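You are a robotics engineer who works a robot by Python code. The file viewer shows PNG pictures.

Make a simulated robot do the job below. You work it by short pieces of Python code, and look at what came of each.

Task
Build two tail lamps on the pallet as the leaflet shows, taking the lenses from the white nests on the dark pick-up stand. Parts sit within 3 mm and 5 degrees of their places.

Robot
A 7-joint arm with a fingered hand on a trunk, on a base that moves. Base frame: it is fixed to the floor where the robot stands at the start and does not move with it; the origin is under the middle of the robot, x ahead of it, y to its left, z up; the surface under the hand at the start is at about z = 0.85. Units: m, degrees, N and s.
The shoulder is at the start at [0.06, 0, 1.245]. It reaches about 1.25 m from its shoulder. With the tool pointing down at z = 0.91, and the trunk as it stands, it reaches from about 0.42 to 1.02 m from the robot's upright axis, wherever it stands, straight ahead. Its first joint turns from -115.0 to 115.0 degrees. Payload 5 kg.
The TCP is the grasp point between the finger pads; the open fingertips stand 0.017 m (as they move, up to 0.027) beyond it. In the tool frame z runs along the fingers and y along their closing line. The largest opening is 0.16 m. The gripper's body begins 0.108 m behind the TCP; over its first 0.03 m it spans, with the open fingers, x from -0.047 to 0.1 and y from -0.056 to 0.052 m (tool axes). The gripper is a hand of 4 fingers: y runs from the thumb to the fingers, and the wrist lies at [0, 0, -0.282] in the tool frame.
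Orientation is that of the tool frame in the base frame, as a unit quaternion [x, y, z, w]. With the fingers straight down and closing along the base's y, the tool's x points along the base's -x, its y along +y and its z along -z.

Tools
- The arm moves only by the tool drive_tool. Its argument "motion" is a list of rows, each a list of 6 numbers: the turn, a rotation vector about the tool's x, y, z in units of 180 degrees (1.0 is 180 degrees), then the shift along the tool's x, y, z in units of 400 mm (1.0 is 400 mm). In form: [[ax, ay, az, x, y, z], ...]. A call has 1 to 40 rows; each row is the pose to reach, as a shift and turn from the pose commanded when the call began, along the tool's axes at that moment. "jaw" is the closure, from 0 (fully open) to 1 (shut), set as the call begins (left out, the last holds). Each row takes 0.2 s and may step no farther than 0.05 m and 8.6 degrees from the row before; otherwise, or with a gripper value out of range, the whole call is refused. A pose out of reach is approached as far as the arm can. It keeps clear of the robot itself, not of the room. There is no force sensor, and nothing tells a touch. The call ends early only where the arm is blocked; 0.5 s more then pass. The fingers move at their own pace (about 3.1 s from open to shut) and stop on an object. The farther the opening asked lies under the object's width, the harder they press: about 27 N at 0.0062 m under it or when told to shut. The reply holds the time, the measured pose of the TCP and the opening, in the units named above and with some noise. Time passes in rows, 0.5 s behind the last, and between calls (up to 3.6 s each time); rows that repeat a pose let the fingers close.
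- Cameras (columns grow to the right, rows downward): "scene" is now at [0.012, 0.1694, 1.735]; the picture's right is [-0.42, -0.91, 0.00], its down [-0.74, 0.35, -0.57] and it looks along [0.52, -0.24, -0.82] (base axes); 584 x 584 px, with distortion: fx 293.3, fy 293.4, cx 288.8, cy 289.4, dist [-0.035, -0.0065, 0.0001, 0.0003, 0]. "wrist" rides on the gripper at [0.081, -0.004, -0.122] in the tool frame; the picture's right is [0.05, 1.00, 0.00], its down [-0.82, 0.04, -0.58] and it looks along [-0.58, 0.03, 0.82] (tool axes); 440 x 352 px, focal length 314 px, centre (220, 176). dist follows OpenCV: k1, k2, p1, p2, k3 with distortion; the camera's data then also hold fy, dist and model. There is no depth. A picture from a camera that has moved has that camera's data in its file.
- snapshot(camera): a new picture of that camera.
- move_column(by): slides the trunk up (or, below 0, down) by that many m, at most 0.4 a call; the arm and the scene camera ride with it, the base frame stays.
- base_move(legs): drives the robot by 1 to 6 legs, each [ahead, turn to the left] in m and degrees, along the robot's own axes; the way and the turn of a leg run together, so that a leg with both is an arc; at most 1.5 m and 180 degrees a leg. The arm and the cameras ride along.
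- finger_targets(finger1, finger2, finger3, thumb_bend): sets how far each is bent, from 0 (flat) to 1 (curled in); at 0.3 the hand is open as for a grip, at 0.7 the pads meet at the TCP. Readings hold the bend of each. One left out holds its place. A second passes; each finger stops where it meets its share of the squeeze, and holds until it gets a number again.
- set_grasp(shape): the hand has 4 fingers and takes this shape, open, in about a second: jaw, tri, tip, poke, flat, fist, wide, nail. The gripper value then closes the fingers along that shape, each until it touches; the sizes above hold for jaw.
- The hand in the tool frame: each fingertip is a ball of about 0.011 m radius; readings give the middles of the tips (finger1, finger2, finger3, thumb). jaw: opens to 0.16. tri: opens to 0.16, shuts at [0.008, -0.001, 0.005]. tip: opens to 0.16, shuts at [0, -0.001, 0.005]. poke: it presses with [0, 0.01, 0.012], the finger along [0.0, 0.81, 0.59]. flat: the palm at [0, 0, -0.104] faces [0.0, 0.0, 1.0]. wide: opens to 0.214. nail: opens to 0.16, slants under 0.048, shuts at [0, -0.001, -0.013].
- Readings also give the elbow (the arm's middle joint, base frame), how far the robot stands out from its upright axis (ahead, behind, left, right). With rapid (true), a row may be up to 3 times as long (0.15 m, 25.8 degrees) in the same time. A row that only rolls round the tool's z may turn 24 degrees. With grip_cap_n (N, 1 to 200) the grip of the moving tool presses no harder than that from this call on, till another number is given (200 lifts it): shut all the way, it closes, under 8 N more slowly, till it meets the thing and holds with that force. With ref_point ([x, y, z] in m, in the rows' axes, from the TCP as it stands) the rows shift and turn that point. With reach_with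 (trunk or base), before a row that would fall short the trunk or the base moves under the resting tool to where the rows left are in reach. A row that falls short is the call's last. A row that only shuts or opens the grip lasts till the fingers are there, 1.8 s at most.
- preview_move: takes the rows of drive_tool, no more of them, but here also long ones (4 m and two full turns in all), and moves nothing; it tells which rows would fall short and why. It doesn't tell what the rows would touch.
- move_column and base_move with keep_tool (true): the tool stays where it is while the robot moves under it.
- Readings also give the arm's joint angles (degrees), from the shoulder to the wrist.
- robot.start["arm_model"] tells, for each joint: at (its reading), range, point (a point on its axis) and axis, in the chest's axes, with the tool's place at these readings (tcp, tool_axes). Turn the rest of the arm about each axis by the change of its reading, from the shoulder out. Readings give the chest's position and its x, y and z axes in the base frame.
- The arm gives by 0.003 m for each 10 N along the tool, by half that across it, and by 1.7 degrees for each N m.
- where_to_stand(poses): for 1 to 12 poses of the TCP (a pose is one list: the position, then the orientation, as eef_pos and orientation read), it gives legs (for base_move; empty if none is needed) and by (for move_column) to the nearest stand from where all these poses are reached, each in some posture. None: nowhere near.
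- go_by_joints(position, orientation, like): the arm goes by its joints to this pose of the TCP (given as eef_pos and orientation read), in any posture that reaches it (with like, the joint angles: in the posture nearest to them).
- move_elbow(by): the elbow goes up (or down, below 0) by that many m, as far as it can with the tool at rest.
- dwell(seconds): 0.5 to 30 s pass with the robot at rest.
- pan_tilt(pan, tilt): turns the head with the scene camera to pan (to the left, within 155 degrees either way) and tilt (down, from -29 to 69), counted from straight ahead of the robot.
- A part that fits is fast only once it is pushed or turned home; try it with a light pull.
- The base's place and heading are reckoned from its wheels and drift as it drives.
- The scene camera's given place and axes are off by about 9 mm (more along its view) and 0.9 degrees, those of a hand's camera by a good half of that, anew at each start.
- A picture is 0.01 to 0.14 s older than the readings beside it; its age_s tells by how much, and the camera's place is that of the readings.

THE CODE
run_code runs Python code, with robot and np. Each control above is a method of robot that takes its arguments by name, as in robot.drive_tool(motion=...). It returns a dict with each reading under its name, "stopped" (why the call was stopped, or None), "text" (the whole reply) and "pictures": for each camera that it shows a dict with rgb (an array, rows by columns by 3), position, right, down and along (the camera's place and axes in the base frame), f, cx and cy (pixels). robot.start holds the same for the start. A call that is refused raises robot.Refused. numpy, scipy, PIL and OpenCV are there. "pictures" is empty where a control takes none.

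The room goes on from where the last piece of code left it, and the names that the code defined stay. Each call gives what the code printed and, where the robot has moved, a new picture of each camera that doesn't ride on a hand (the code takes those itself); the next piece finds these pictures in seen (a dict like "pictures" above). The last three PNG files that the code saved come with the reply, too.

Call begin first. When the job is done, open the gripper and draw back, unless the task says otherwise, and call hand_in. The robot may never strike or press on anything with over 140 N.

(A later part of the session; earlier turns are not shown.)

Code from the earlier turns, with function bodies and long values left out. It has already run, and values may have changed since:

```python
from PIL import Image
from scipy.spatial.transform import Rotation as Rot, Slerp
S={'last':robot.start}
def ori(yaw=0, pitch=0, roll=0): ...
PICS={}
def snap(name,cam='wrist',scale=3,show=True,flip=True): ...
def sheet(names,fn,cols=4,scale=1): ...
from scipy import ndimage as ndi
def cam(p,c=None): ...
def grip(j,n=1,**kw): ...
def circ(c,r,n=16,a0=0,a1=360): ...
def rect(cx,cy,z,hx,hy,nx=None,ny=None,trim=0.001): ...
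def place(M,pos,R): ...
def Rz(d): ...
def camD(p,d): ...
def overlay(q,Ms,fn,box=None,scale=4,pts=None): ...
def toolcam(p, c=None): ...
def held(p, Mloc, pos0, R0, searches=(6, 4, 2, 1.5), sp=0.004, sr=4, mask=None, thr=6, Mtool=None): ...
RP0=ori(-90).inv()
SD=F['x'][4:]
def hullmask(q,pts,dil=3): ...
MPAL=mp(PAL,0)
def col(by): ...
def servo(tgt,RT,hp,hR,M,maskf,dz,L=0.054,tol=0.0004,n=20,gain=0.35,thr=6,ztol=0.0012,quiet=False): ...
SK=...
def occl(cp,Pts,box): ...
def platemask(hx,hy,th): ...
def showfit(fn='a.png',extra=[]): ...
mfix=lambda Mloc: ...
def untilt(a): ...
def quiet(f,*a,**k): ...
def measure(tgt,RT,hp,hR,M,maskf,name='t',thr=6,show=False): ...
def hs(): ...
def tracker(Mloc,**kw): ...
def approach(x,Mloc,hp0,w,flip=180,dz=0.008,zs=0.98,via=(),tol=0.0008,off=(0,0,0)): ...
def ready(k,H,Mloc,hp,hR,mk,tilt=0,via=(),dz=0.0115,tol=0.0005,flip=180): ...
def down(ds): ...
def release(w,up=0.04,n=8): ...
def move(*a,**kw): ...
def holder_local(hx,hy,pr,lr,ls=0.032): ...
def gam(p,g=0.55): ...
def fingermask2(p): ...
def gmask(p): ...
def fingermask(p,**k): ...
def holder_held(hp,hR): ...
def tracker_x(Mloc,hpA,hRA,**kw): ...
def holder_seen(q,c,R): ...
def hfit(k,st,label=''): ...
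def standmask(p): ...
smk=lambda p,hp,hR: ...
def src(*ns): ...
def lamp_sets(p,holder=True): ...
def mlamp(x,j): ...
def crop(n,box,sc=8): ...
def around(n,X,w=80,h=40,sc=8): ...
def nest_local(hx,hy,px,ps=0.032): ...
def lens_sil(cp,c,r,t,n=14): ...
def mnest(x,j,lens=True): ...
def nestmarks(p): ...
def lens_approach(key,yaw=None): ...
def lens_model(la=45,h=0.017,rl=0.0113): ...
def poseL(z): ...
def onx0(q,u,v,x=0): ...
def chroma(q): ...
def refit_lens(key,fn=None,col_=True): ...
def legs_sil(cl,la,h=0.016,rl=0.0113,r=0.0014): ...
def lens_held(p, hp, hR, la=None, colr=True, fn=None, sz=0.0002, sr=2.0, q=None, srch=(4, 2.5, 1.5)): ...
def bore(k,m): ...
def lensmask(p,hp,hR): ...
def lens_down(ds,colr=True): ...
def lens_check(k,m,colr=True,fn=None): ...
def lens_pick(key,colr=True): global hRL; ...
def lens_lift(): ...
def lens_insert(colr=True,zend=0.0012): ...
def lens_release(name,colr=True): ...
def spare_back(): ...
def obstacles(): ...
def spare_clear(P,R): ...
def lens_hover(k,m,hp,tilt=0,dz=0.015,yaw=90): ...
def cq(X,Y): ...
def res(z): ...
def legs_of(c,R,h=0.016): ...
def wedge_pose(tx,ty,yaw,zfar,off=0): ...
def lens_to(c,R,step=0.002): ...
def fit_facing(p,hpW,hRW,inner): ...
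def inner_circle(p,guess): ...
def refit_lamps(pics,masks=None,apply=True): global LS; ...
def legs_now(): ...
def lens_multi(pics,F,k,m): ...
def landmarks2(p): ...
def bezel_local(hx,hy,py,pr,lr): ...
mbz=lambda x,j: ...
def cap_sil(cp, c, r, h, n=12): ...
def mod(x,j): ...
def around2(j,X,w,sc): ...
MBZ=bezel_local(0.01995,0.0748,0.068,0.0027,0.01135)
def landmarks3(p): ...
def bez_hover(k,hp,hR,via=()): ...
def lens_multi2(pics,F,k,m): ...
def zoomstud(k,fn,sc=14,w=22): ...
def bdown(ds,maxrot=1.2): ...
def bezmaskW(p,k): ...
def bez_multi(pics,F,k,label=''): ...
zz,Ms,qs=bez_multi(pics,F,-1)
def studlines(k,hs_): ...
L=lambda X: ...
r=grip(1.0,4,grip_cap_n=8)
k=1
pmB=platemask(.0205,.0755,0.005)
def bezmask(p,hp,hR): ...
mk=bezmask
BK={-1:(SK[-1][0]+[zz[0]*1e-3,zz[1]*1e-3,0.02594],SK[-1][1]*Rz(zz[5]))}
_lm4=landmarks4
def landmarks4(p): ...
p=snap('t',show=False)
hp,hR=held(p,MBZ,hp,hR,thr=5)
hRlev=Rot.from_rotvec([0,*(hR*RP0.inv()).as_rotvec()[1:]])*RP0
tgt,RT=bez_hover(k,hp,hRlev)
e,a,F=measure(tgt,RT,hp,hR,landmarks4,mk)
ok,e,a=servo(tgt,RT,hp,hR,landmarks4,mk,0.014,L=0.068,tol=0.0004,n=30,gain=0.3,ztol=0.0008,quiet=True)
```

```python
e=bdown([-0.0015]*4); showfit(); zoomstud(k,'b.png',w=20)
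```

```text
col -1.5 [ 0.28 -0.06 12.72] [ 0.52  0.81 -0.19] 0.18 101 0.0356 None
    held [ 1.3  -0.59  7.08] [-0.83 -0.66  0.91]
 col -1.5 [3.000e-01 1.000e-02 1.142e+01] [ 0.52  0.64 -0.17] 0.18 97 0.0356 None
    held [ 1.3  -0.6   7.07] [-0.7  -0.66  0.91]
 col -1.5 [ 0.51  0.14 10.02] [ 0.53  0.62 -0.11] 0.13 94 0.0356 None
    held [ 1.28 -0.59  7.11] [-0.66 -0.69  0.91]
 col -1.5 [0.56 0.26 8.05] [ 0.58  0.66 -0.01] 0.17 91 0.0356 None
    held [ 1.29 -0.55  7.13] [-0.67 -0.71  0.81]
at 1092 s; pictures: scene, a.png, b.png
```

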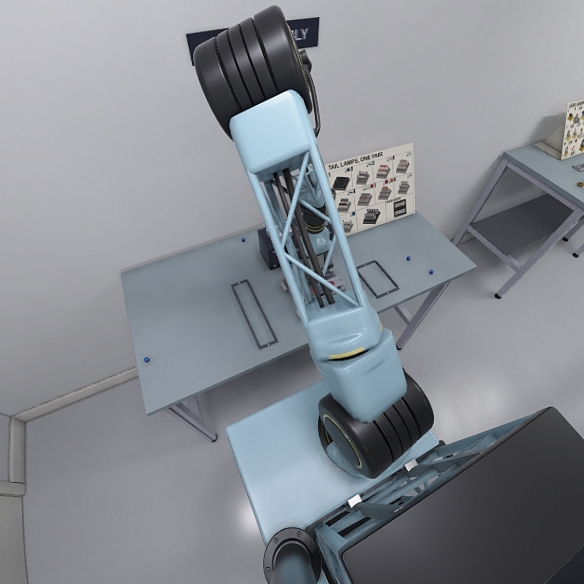

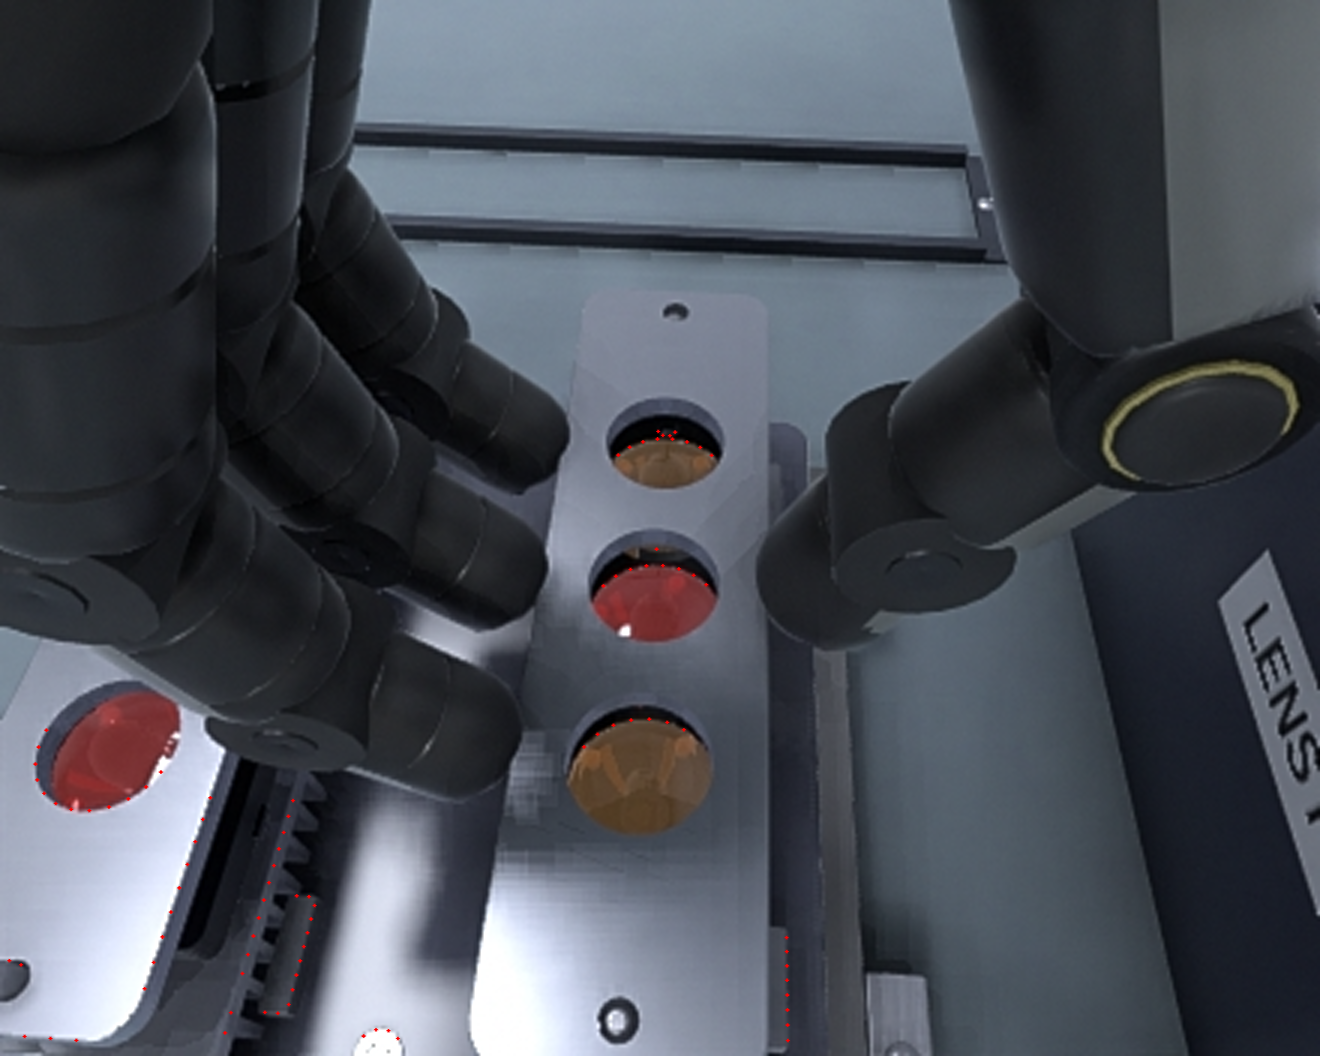

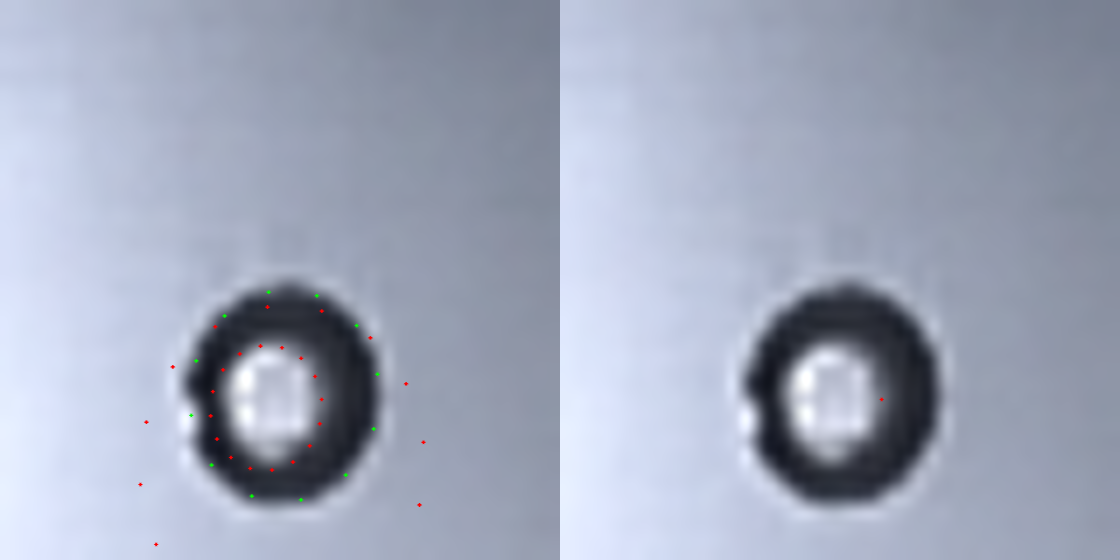

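```python
e=bdown([-0.002,-0.002,-0.0015,-0.0015]); showfit(); zoomstud(k,'b.png',w=20)
```

```text
col -2.0 [0.57 0.28 5.77] [0.63 0.68 0.02] 0.16 94 0.0356 None
    held [ 1.34 -0.56  7.06] [-0.71 -0.74  0.74]
 col -2.0 [0.55 0.42 4.72] [0.35 0.14 0.06] 0.17 88 0.0357 None
    held [ 1.33 -0.53  7.08] [-0.22 -0.47  0.74]
 col -1.5 [ 0.21 -0.07  2.95] [0.43 0.66 0.02] 0.2 75 0.0357 None
    held [ 1.25 -0.54  7.05] [-0.69 -0.56  0.8 ]
 col -1.5 [0.22 0.01 1.  ] [ 0.36  0.39 -0.01] 0.23 67 0.0357 None
    held [ 1.36 -0.53  7.08] [-0.51 -0.6   0.85]
at 1094 s; pictures: scene, a.png, b.png
```

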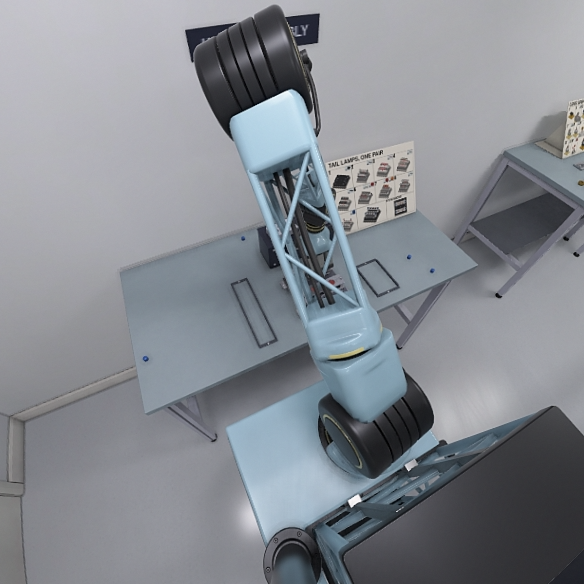

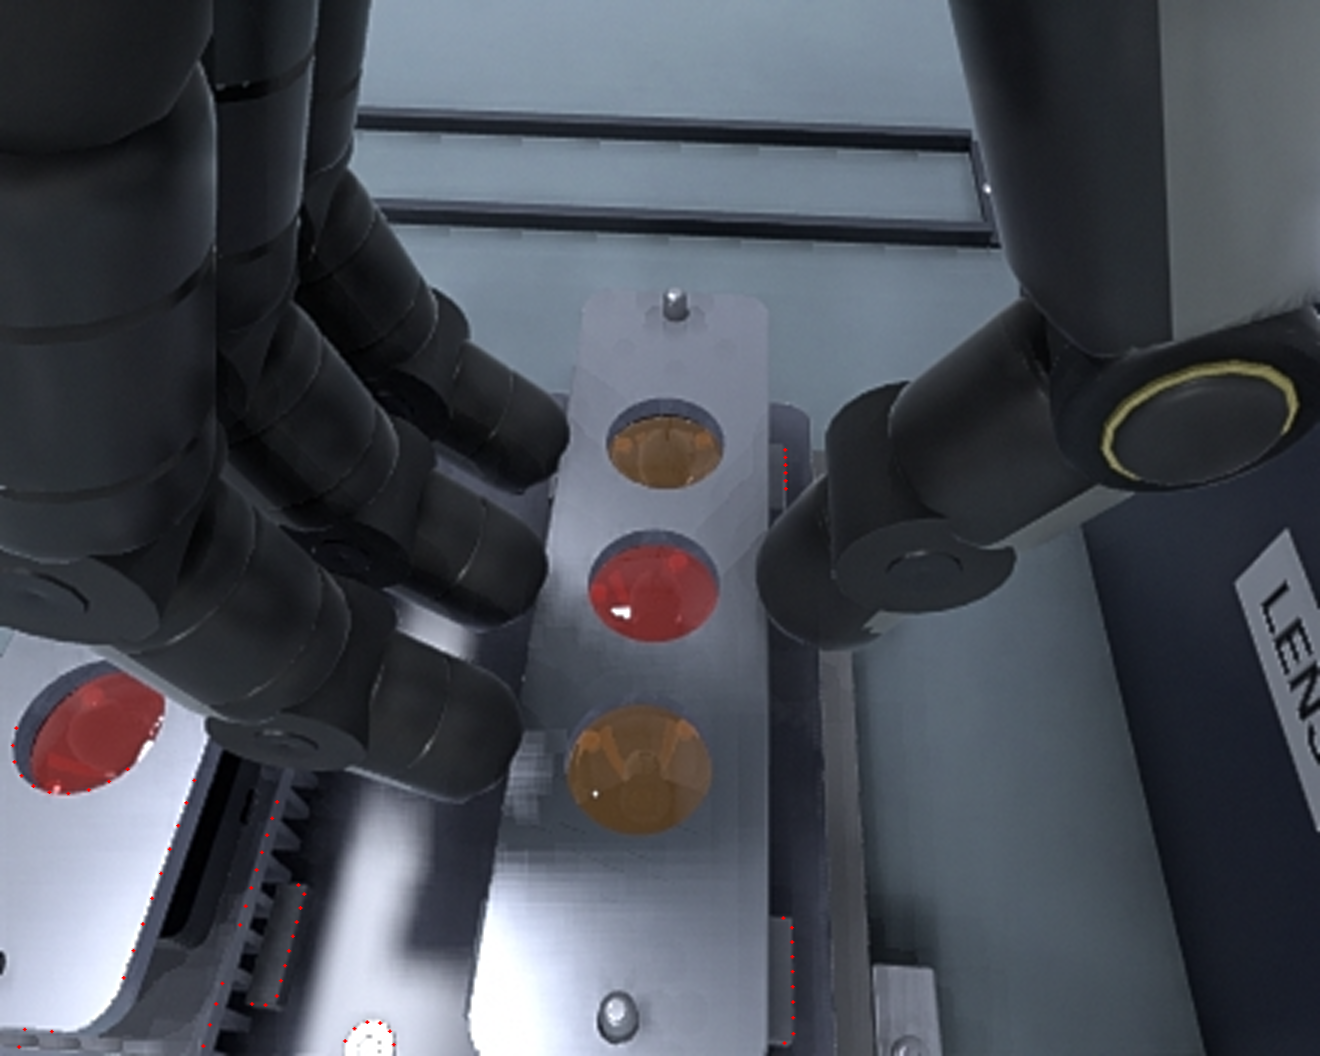

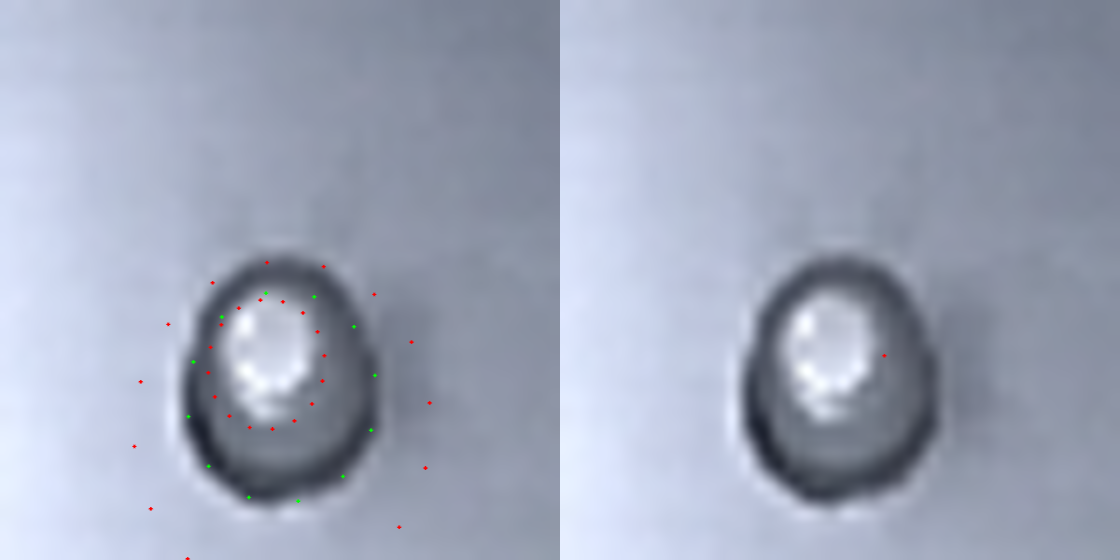

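```python
e=bdown([-0.001,-0.001,-0.0007]); showfit()
```

```text
col -1.0 [ 0.44  0.07 -0.23] [0.22 0.5  0.03] 0.2 66 0.0357 None
    held [ 1.32 -0.54  7.17] [-0.55 -0.54  0.8 ]
 col -1.0 [ 0.34  0.2  -0.42] [ 0.02  0.15 -0.02] 0.2 63 0.0357 None
    held [ 1.35 -0.47  6.66] [-0.27 -0.3   0.86]
 col -0.7 [ 0.66  0.16 -0.51] [0.08 1.33 0.06] 0.23 64 0.0375 None
    held [ 1.29 -0.95  6.37] [-1.48 -0.37  0.72]
at 1096 s; pictures: scene, a.png
```

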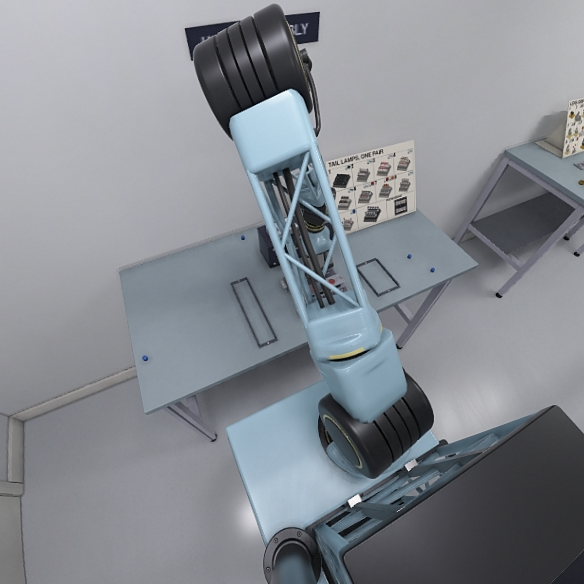

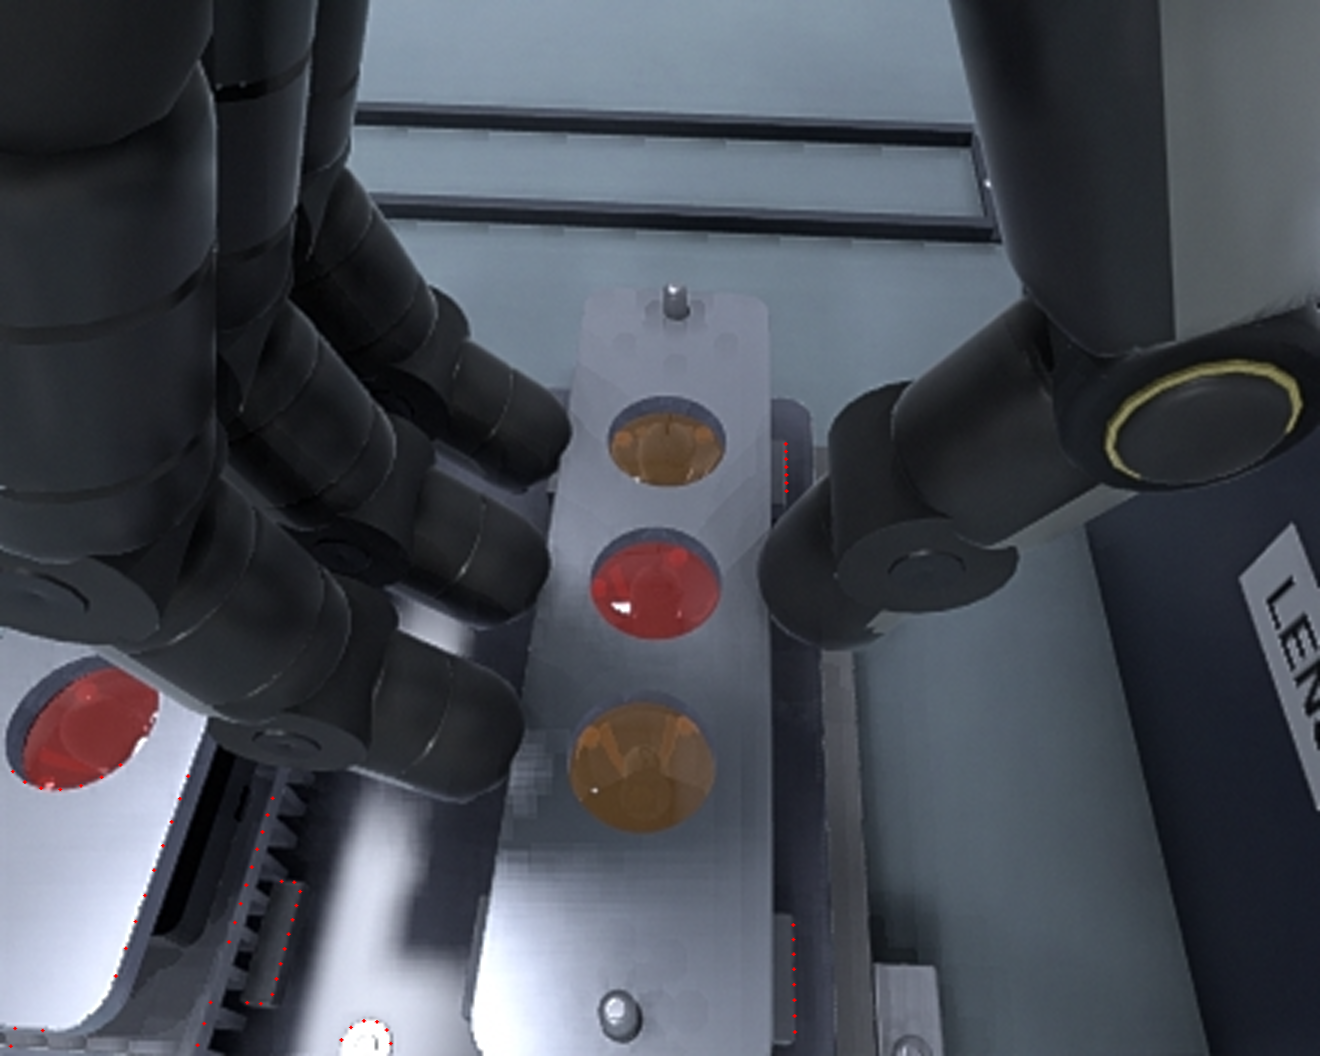

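```python
col(0.0012); S['col']+=0.0012
release(0.052,0.03); S['bez'][1]=0.0259
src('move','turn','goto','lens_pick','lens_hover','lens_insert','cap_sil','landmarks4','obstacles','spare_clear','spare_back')
print(S['cmd'][0],S['cmd'][1].as_euler('ZYX',degrees=True)); snap('a')
```

```text
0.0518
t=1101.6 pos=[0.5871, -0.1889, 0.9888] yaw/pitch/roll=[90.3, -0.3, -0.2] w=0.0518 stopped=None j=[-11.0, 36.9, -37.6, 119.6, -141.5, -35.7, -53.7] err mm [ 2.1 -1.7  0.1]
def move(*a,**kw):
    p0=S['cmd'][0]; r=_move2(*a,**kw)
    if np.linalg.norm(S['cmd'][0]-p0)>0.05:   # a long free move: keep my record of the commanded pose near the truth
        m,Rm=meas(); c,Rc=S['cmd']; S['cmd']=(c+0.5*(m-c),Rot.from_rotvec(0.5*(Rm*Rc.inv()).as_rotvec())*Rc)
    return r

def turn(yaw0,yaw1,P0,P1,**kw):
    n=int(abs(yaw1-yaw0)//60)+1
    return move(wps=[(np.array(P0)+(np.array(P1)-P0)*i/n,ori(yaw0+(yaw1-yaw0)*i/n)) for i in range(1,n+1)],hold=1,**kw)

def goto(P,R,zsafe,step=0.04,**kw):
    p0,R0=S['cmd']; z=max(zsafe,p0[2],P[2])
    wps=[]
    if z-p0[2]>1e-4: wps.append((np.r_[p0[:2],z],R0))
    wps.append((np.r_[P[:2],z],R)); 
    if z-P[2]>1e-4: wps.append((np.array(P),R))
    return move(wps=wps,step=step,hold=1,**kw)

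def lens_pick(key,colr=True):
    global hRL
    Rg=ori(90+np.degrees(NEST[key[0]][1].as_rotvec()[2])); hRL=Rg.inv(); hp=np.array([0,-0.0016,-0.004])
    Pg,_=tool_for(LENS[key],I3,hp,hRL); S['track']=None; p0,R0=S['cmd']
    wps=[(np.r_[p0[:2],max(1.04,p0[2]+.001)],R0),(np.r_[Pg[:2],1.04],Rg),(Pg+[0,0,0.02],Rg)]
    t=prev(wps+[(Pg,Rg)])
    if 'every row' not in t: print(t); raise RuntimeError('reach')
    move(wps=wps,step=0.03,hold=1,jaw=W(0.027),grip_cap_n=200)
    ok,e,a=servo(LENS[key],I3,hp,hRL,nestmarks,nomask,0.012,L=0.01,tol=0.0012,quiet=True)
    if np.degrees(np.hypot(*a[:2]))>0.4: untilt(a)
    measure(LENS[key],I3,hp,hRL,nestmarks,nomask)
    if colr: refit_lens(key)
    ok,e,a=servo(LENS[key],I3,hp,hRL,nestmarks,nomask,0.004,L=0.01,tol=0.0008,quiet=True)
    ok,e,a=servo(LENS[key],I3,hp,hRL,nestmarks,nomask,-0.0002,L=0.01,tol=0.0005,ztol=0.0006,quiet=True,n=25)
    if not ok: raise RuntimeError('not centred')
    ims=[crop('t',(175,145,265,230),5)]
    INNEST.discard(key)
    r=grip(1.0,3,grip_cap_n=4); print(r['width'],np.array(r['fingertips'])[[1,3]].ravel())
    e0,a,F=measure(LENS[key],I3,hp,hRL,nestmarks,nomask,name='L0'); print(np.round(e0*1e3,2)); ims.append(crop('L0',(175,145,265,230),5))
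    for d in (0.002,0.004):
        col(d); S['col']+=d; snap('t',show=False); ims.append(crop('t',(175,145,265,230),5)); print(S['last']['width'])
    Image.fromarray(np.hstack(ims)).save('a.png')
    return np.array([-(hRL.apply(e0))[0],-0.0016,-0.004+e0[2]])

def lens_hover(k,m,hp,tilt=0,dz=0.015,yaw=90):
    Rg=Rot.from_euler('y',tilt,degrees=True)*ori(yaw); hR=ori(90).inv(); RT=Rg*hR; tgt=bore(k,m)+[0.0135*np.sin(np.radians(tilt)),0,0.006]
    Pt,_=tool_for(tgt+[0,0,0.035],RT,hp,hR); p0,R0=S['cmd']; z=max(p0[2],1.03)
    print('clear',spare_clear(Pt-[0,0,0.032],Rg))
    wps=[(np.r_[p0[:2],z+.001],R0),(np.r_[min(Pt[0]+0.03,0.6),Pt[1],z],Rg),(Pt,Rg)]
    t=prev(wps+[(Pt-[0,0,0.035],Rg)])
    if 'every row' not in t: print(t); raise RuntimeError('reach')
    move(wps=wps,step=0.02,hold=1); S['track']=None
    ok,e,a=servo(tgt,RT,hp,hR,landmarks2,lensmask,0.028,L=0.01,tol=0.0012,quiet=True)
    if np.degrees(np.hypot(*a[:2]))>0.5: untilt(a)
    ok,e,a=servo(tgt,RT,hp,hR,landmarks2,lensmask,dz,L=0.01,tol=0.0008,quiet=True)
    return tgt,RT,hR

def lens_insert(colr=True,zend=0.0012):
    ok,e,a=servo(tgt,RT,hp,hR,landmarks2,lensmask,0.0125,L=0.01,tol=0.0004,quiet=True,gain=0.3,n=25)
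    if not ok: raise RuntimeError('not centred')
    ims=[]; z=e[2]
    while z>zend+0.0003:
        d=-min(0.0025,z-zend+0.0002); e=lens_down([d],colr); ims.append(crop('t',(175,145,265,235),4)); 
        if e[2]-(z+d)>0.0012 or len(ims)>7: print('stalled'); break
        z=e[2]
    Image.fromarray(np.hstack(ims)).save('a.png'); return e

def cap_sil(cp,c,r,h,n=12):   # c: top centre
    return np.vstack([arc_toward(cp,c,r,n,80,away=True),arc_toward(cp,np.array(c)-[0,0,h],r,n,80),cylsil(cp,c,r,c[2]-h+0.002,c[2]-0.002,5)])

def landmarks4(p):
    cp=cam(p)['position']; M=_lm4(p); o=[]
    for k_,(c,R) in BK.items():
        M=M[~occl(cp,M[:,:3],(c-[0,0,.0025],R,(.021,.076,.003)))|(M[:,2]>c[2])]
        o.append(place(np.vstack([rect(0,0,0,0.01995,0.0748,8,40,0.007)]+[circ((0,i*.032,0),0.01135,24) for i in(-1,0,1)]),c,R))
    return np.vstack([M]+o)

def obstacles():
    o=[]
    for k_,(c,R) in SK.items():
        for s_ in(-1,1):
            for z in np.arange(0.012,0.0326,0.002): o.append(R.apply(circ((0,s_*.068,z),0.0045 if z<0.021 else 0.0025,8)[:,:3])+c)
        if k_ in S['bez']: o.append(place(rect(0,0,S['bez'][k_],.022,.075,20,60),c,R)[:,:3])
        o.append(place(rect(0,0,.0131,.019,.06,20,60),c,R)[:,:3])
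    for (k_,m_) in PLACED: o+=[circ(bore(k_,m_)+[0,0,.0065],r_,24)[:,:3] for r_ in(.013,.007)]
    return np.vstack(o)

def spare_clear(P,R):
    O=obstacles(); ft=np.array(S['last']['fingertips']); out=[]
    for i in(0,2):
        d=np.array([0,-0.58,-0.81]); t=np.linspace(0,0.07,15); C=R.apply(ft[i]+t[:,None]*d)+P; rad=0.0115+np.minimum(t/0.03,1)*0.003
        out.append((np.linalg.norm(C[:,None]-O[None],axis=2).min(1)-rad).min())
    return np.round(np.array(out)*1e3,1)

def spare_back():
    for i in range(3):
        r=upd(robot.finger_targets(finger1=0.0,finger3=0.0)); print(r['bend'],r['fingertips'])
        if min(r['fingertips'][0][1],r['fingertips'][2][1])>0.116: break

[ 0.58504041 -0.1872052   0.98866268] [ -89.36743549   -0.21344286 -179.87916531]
at 1102 s; pictures: scene, a.png
```

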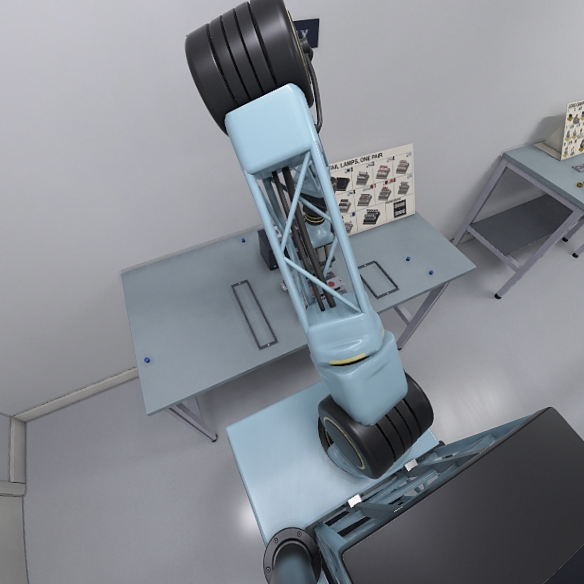

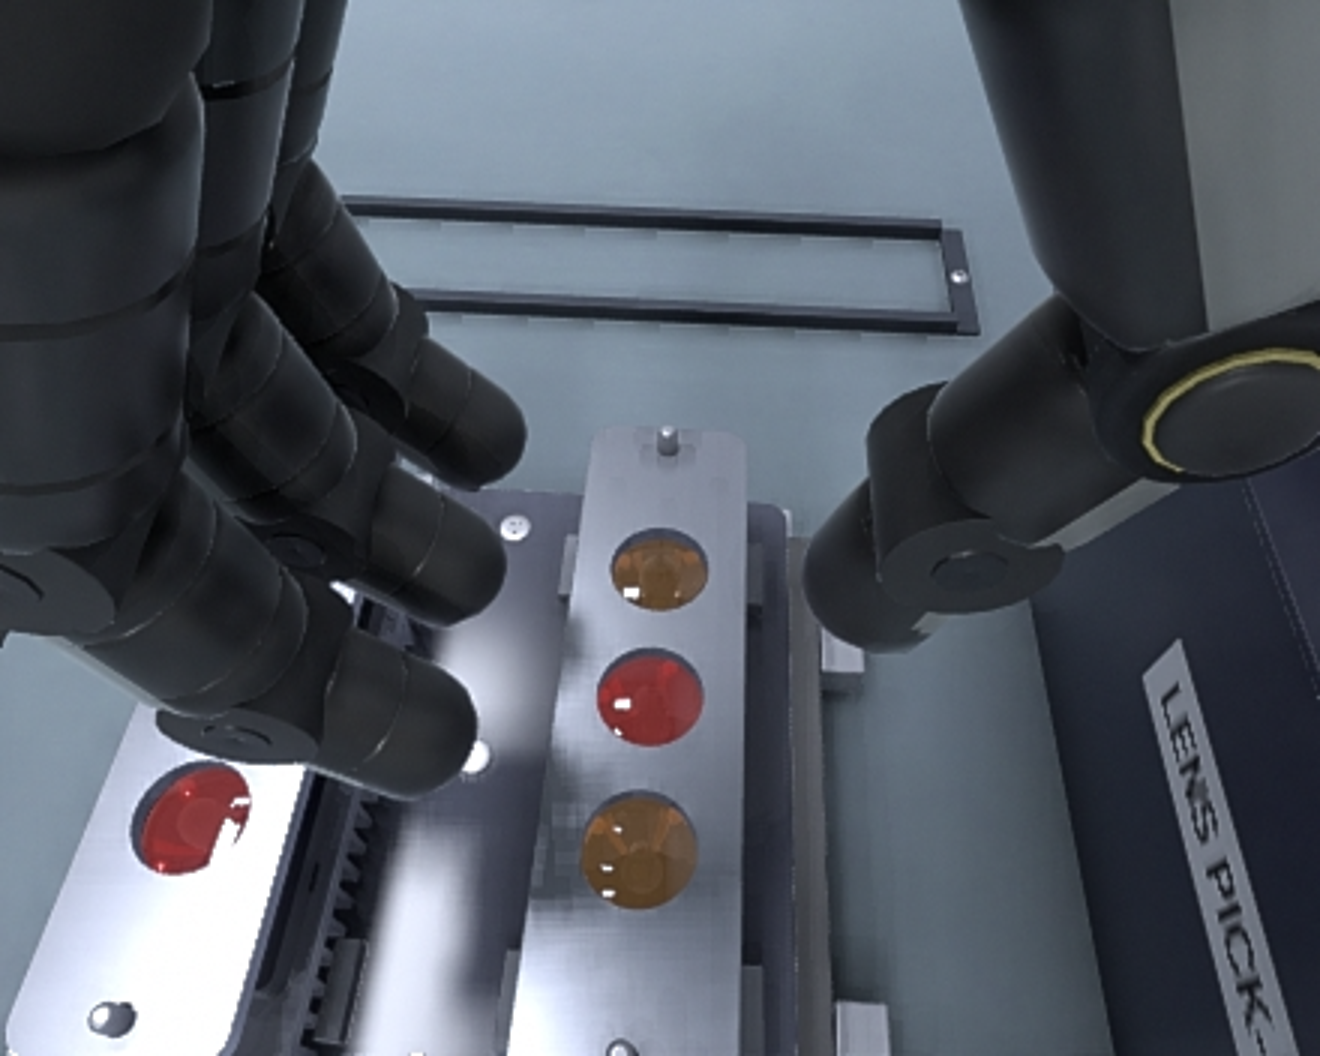

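```python
move([0.56,-0.19,1.04],ori(90),step=0.02)
r=grip(0.0,8)
views=[([0.545,-0.19,1.03],90),([0.53,-0.12,1.03],90),([0.53,-0.24,1.03],70),([0.55,-0.22,1.03],30),([0.55,-0.17,1.03],0)]
pics=[]; yl=90
for i,(P,y) in enumerate(views):
    move(P,ori(y),step=0.03,hold=2); pics.append(snap('v%d'%i,show=False))
print(type(pics[0]))
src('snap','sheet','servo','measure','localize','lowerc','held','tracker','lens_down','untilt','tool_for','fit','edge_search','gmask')
```

```text
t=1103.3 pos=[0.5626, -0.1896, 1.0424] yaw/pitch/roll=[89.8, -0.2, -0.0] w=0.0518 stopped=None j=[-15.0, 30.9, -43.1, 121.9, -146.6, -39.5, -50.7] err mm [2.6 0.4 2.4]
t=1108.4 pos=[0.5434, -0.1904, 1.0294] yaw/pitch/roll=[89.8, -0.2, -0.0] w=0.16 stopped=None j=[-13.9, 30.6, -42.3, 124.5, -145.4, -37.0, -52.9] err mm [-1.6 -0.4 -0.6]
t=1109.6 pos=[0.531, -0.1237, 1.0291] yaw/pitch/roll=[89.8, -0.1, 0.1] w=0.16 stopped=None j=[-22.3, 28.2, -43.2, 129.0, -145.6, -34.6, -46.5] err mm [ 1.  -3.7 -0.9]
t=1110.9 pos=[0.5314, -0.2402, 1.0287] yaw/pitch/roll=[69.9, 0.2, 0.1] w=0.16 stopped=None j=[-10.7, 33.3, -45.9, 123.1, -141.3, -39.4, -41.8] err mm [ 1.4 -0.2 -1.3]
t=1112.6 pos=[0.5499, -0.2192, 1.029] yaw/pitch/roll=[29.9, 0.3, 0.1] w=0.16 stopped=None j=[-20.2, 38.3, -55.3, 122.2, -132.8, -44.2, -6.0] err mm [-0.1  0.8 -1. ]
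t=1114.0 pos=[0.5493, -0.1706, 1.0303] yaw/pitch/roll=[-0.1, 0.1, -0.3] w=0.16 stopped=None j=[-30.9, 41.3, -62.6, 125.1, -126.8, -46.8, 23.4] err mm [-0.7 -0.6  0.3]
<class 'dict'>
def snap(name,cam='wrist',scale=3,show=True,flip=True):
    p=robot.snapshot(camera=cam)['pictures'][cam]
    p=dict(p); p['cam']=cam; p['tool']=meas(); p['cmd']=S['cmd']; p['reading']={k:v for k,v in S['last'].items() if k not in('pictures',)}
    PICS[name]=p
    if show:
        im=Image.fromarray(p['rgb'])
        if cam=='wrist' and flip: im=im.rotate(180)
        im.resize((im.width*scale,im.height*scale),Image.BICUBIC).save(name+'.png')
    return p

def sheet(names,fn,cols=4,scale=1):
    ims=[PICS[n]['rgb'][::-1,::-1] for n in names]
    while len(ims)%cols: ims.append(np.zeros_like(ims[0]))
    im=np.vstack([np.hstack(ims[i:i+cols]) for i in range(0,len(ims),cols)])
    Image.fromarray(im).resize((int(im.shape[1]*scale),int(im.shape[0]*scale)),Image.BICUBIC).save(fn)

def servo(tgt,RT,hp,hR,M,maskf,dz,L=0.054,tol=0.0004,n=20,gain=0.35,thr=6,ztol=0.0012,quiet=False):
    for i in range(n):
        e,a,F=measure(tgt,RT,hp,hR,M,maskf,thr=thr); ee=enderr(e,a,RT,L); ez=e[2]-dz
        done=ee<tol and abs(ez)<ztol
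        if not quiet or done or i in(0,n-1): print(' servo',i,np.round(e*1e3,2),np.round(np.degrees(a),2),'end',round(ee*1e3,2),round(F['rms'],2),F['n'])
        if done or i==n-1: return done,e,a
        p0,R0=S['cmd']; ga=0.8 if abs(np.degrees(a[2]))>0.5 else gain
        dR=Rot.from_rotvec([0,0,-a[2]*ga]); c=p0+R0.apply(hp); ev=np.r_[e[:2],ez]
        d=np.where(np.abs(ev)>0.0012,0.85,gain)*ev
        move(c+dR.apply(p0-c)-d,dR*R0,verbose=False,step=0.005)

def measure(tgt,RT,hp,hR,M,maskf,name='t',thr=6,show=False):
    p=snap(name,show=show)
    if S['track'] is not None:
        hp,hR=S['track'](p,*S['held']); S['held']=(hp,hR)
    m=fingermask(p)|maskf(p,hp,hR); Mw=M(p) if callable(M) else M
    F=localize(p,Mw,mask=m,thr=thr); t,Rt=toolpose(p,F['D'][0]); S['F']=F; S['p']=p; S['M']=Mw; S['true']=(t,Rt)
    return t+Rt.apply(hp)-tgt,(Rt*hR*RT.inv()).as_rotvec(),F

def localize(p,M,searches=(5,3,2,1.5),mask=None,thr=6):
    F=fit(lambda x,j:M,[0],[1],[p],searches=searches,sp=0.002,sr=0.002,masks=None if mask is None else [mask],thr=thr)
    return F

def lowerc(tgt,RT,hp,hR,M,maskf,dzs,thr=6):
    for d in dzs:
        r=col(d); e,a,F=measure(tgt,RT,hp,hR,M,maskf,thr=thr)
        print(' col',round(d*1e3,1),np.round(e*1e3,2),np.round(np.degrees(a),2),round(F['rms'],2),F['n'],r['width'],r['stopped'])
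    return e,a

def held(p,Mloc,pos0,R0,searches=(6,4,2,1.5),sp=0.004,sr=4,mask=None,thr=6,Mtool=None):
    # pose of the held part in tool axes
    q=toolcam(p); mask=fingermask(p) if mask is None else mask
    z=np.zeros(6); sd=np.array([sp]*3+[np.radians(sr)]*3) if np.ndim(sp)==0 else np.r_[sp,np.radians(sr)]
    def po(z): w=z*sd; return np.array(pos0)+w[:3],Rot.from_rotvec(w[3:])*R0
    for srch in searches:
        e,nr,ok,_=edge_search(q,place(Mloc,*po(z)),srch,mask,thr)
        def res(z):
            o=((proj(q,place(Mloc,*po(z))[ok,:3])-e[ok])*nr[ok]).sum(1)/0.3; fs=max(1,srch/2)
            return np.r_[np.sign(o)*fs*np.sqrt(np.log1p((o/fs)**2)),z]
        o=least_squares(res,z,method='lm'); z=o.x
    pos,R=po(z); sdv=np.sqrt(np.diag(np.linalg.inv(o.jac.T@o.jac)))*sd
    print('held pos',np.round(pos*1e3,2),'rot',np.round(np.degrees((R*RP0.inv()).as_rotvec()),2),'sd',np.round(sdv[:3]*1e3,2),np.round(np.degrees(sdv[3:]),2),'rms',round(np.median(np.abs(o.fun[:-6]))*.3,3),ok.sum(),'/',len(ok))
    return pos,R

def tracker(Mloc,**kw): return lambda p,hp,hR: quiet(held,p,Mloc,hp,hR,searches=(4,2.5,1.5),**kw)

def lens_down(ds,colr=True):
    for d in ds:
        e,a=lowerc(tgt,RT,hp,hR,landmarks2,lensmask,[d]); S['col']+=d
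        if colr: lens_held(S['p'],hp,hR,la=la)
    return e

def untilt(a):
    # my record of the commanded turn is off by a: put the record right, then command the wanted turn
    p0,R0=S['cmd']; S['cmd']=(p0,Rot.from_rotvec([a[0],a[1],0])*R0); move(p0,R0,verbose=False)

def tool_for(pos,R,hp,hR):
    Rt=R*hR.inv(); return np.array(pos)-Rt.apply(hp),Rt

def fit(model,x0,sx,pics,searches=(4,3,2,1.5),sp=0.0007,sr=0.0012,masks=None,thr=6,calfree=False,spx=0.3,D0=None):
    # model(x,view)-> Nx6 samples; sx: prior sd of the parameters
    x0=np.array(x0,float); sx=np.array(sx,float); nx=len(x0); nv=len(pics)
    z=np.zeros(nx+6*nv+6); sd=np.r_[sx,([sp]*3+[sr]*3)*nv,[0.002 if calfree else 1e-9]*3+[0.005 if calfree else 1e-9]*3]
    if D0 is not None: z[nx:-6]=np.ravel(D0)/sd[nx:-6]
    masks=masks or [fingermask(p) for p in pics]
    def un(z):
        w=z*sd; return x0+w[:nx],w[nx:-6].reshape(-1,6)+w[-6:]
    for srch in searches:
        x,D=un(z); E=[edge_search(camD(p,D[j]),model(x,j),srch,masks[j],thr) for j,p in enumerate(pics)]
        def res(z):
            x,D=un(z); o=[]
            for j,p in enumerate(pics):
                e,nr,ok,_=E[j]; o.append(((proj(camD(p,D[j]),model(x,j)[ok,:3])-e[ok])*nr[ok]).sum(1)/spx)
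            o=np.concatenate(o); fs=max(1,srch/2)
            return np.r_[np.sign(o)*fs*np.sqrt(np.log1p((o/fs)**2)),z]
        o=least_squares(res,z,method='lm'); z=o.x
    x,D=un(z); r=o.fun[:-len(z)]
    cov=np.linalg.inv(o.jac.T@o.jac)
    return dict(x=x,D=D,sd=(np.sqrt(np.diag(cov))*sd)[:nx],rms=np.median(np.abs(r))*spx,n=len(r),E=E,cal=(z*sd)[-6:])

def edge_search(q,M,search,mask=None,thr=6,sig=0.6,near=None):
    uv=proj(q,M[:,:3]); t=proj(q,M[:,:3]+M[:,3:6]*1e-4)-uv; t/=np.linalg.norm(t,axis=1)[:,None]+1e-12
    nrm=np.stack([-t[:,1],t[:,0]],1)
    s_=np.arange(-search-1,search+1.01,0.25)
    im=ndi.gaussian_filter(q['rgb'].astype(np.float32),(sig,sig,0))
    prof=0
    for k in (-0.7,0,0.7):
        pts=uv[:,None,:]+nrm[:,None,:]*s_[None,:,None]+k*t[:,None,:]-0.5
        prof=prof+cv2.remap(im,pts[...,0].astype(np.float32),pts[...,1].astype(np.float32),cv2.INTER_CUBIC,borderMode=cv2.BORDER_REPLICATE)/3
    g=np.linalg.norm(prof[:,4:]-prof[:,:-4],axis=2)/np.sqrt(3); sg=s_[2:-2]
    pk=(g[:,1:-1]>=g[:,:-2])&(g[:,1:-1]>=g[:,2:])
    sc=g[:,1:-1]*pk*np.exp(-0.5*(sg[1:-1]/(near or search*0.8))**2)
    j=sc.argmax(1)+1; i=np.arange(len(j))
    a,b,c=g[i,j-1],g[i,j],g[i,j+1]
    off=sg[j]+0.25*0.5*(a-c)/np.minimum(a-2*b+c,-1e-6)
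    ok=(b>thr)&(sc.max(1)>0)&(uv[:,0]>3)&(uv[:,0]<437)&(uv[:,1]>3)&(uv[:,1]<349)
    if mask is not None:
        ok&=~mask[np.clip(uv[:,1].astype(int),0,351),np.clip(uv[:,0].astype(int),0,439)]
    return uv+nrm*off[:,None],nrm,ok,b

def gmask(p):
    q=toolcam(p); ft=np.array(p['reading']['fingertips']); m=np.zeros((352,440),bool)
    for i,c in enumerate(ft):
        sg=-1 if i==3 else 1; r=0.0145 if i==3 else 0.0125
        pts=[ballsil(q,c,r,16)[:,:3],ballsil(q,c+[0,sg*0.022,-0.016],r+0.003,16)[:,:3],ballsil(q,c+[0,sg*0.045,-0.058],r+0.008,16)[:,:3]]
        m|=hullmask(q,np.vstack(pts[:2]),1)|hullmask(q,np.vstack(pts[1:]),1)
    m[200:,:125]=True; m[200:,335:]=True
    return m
at 1114 s; pictures: scene
```

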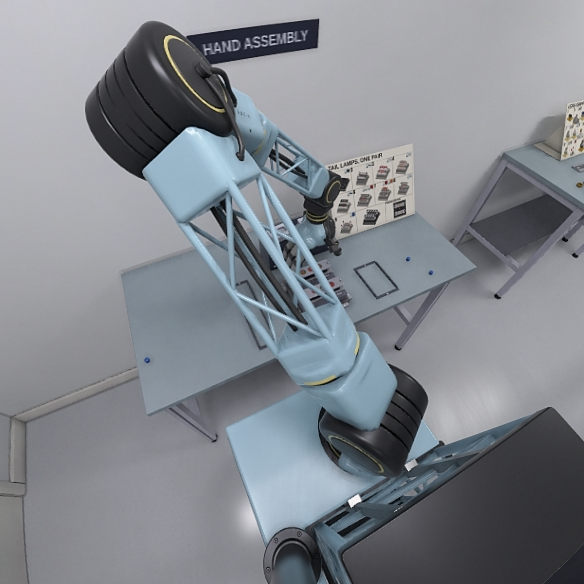

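```python
sheet(['v0','v1','v2','v3','v4'],'a.png',cols=3,scale=1.5)
def gm2(p):
    m=gmask(p); return m
masks=[gmask(p)|bezmaskW(p,1)|bezmaskW(p,-1) for p in pics]
F=refit_lamps(pics,masks,apply=False)
for k_ in(1,-1):
    zz,mods,qs=bez_multi(pics,F,k_)
print(BK, SK)
```

```text
[[-0.07, -0.59, 0.16], [0.31, -1.19, 0.09]] [[0.05, 0.1, 0.05], [0.08, 0.1, 0.08]] 0.168 643
bezel 1 xy [ 0.57 -0.02] top 26.21 rot [-0.11  0.84 -0.11] thick 4.47 441
bezel -1 xy [-0.31 -0.12] top 26.77 rot [-0.7  -1.64  0.13] thick 4.75 440
{-1: (array([ 0.49789021, -0.18924489,  0.93738087]), Rotation.from_matrix(array([[ 0.99998024,  0.00628665,  0.        ],
                            [-0.00628665,  0.99998024, -0.        ],
                            [-0.        ,  0.        ,  1.        ]])))} {1: (array([ 0.58563796, -0.19043838,  0.91139698]), Rotation.from_matrix(array([[ 0.99998399,  0.00565808,  0.        ],
                            [-0.00565808,  0.99998399, -0.        ],
                            [-0.        ,  0.        ,  1.        ]]))), -1: (array([ 0.49827118, -0.18935929,  0.91144087]), Rotation.from_matrix(array([[ 0.99998265,  0.00589083,  0.        ],
                            [-0.00589083,  0.99998265, -0.        ],
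                            [-0.        ,  0.        ,  1.        ]])))}
at 1114 s; pictures: a.png
```

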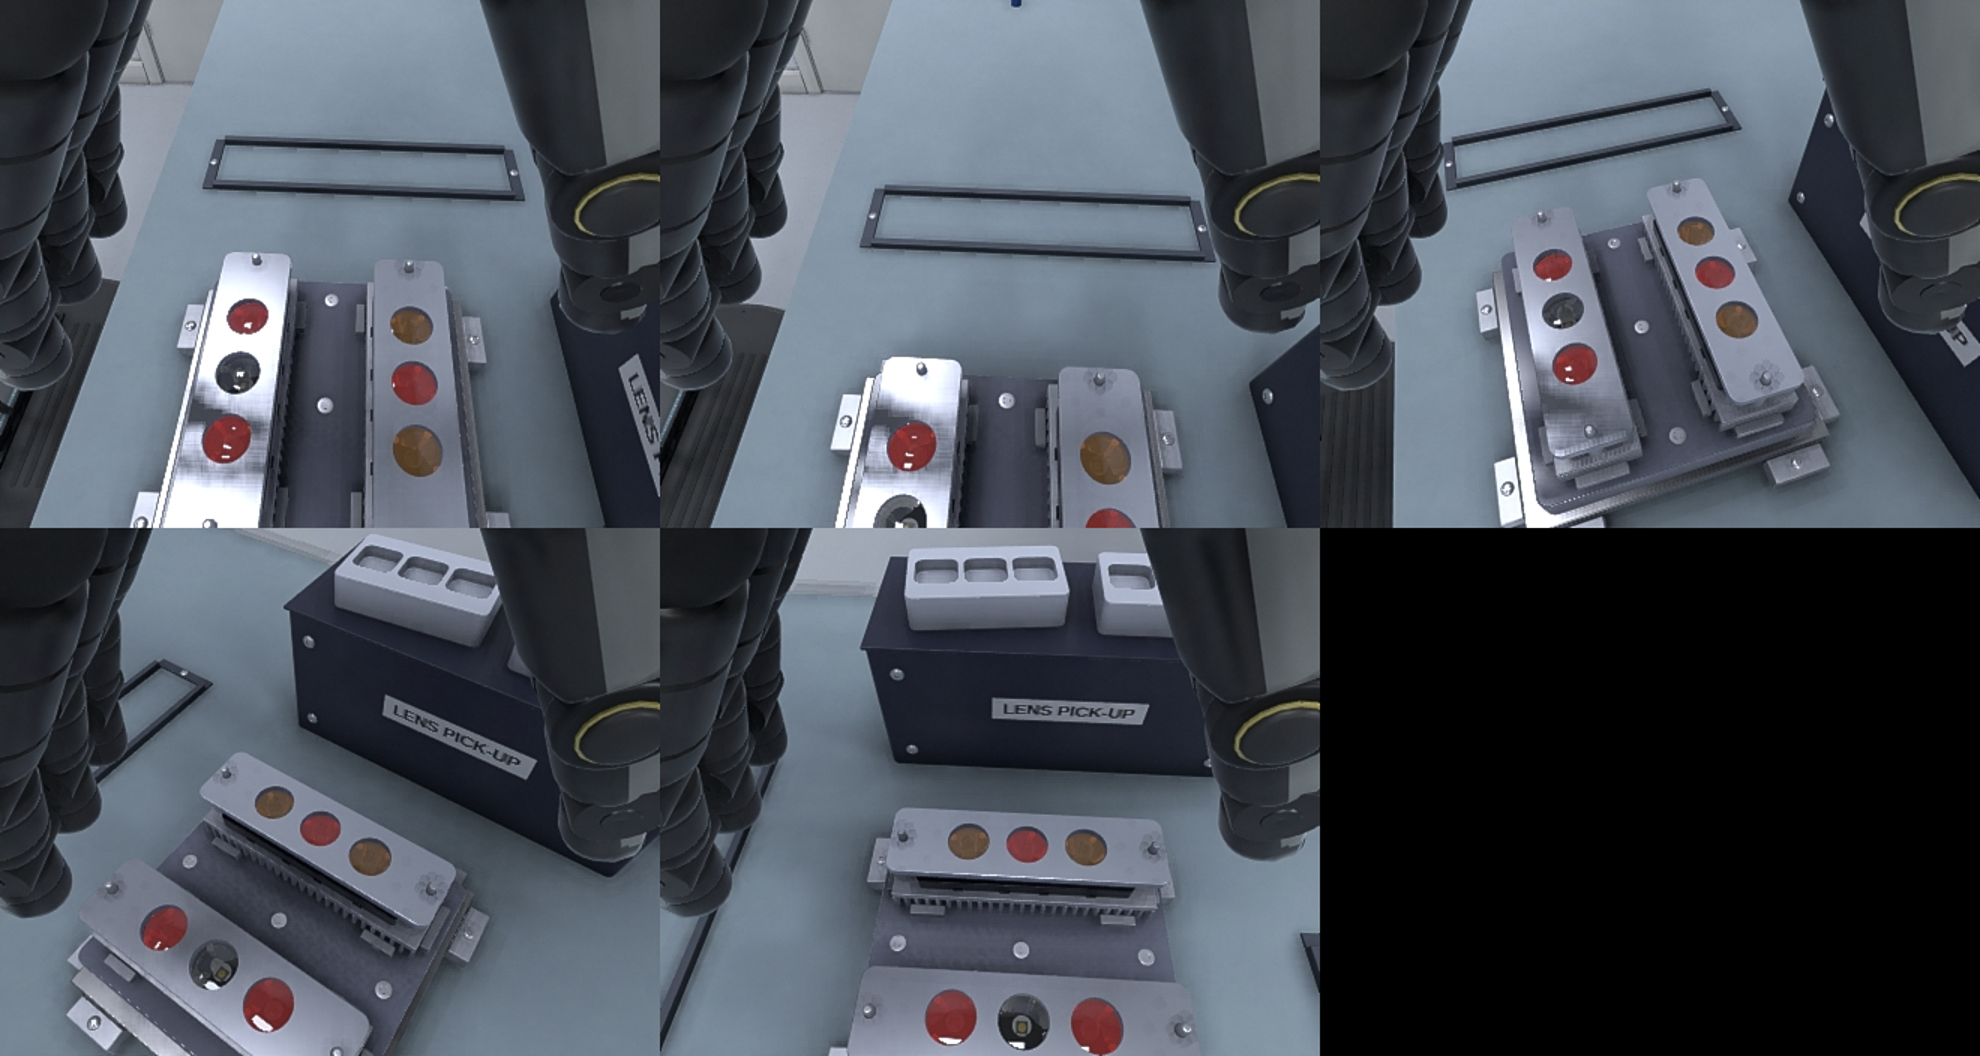

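```python
for n in ['leaf0','leaf1','leaf2','leaf3','leaf4']: print(n,PICS[n]['cam'],PICS[n]['rgb'].shape,np.round(PICS[n]['tool'][0],3))
sheet(['leaf1','leaf2','leaf3','leaf4'],'a.png',cols=2,scale=2.2)
ims=[overlay(camD(p,F['D'][j]),[landmarks4(p)],None,box=(0,0,440,352),scale=2) for j,p in enumerate(pics)]
Image.fromarray(np.vstack([np.hstack(ims[:2]),np.hstack(ims[2:4])])).save('b.png')
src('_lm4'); import inspect
print(MPAL.shape, SD, MBZ.shape)
```

```text
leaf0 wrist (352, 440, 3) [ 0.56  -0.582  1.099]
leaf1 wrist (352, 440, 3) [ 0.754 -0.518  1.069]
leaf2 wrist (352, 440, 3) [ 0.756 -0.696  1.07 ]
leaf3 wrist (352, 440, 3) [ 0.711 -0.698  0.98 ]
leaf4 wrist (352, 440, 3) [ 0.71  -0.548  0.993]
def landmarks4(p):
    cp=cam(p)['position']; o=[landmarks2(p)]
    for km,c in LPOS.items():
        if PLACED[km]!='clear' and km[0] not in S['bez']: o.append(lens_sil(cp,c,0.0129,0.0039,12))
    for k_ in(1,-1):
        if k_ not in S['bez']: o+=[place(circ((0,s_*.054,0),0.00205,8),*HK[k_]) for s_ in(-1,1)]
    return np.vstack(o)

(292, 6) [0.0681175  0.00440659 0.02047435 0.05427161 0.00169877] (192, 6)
at 1114 s; pictures: a.png, b.png
```

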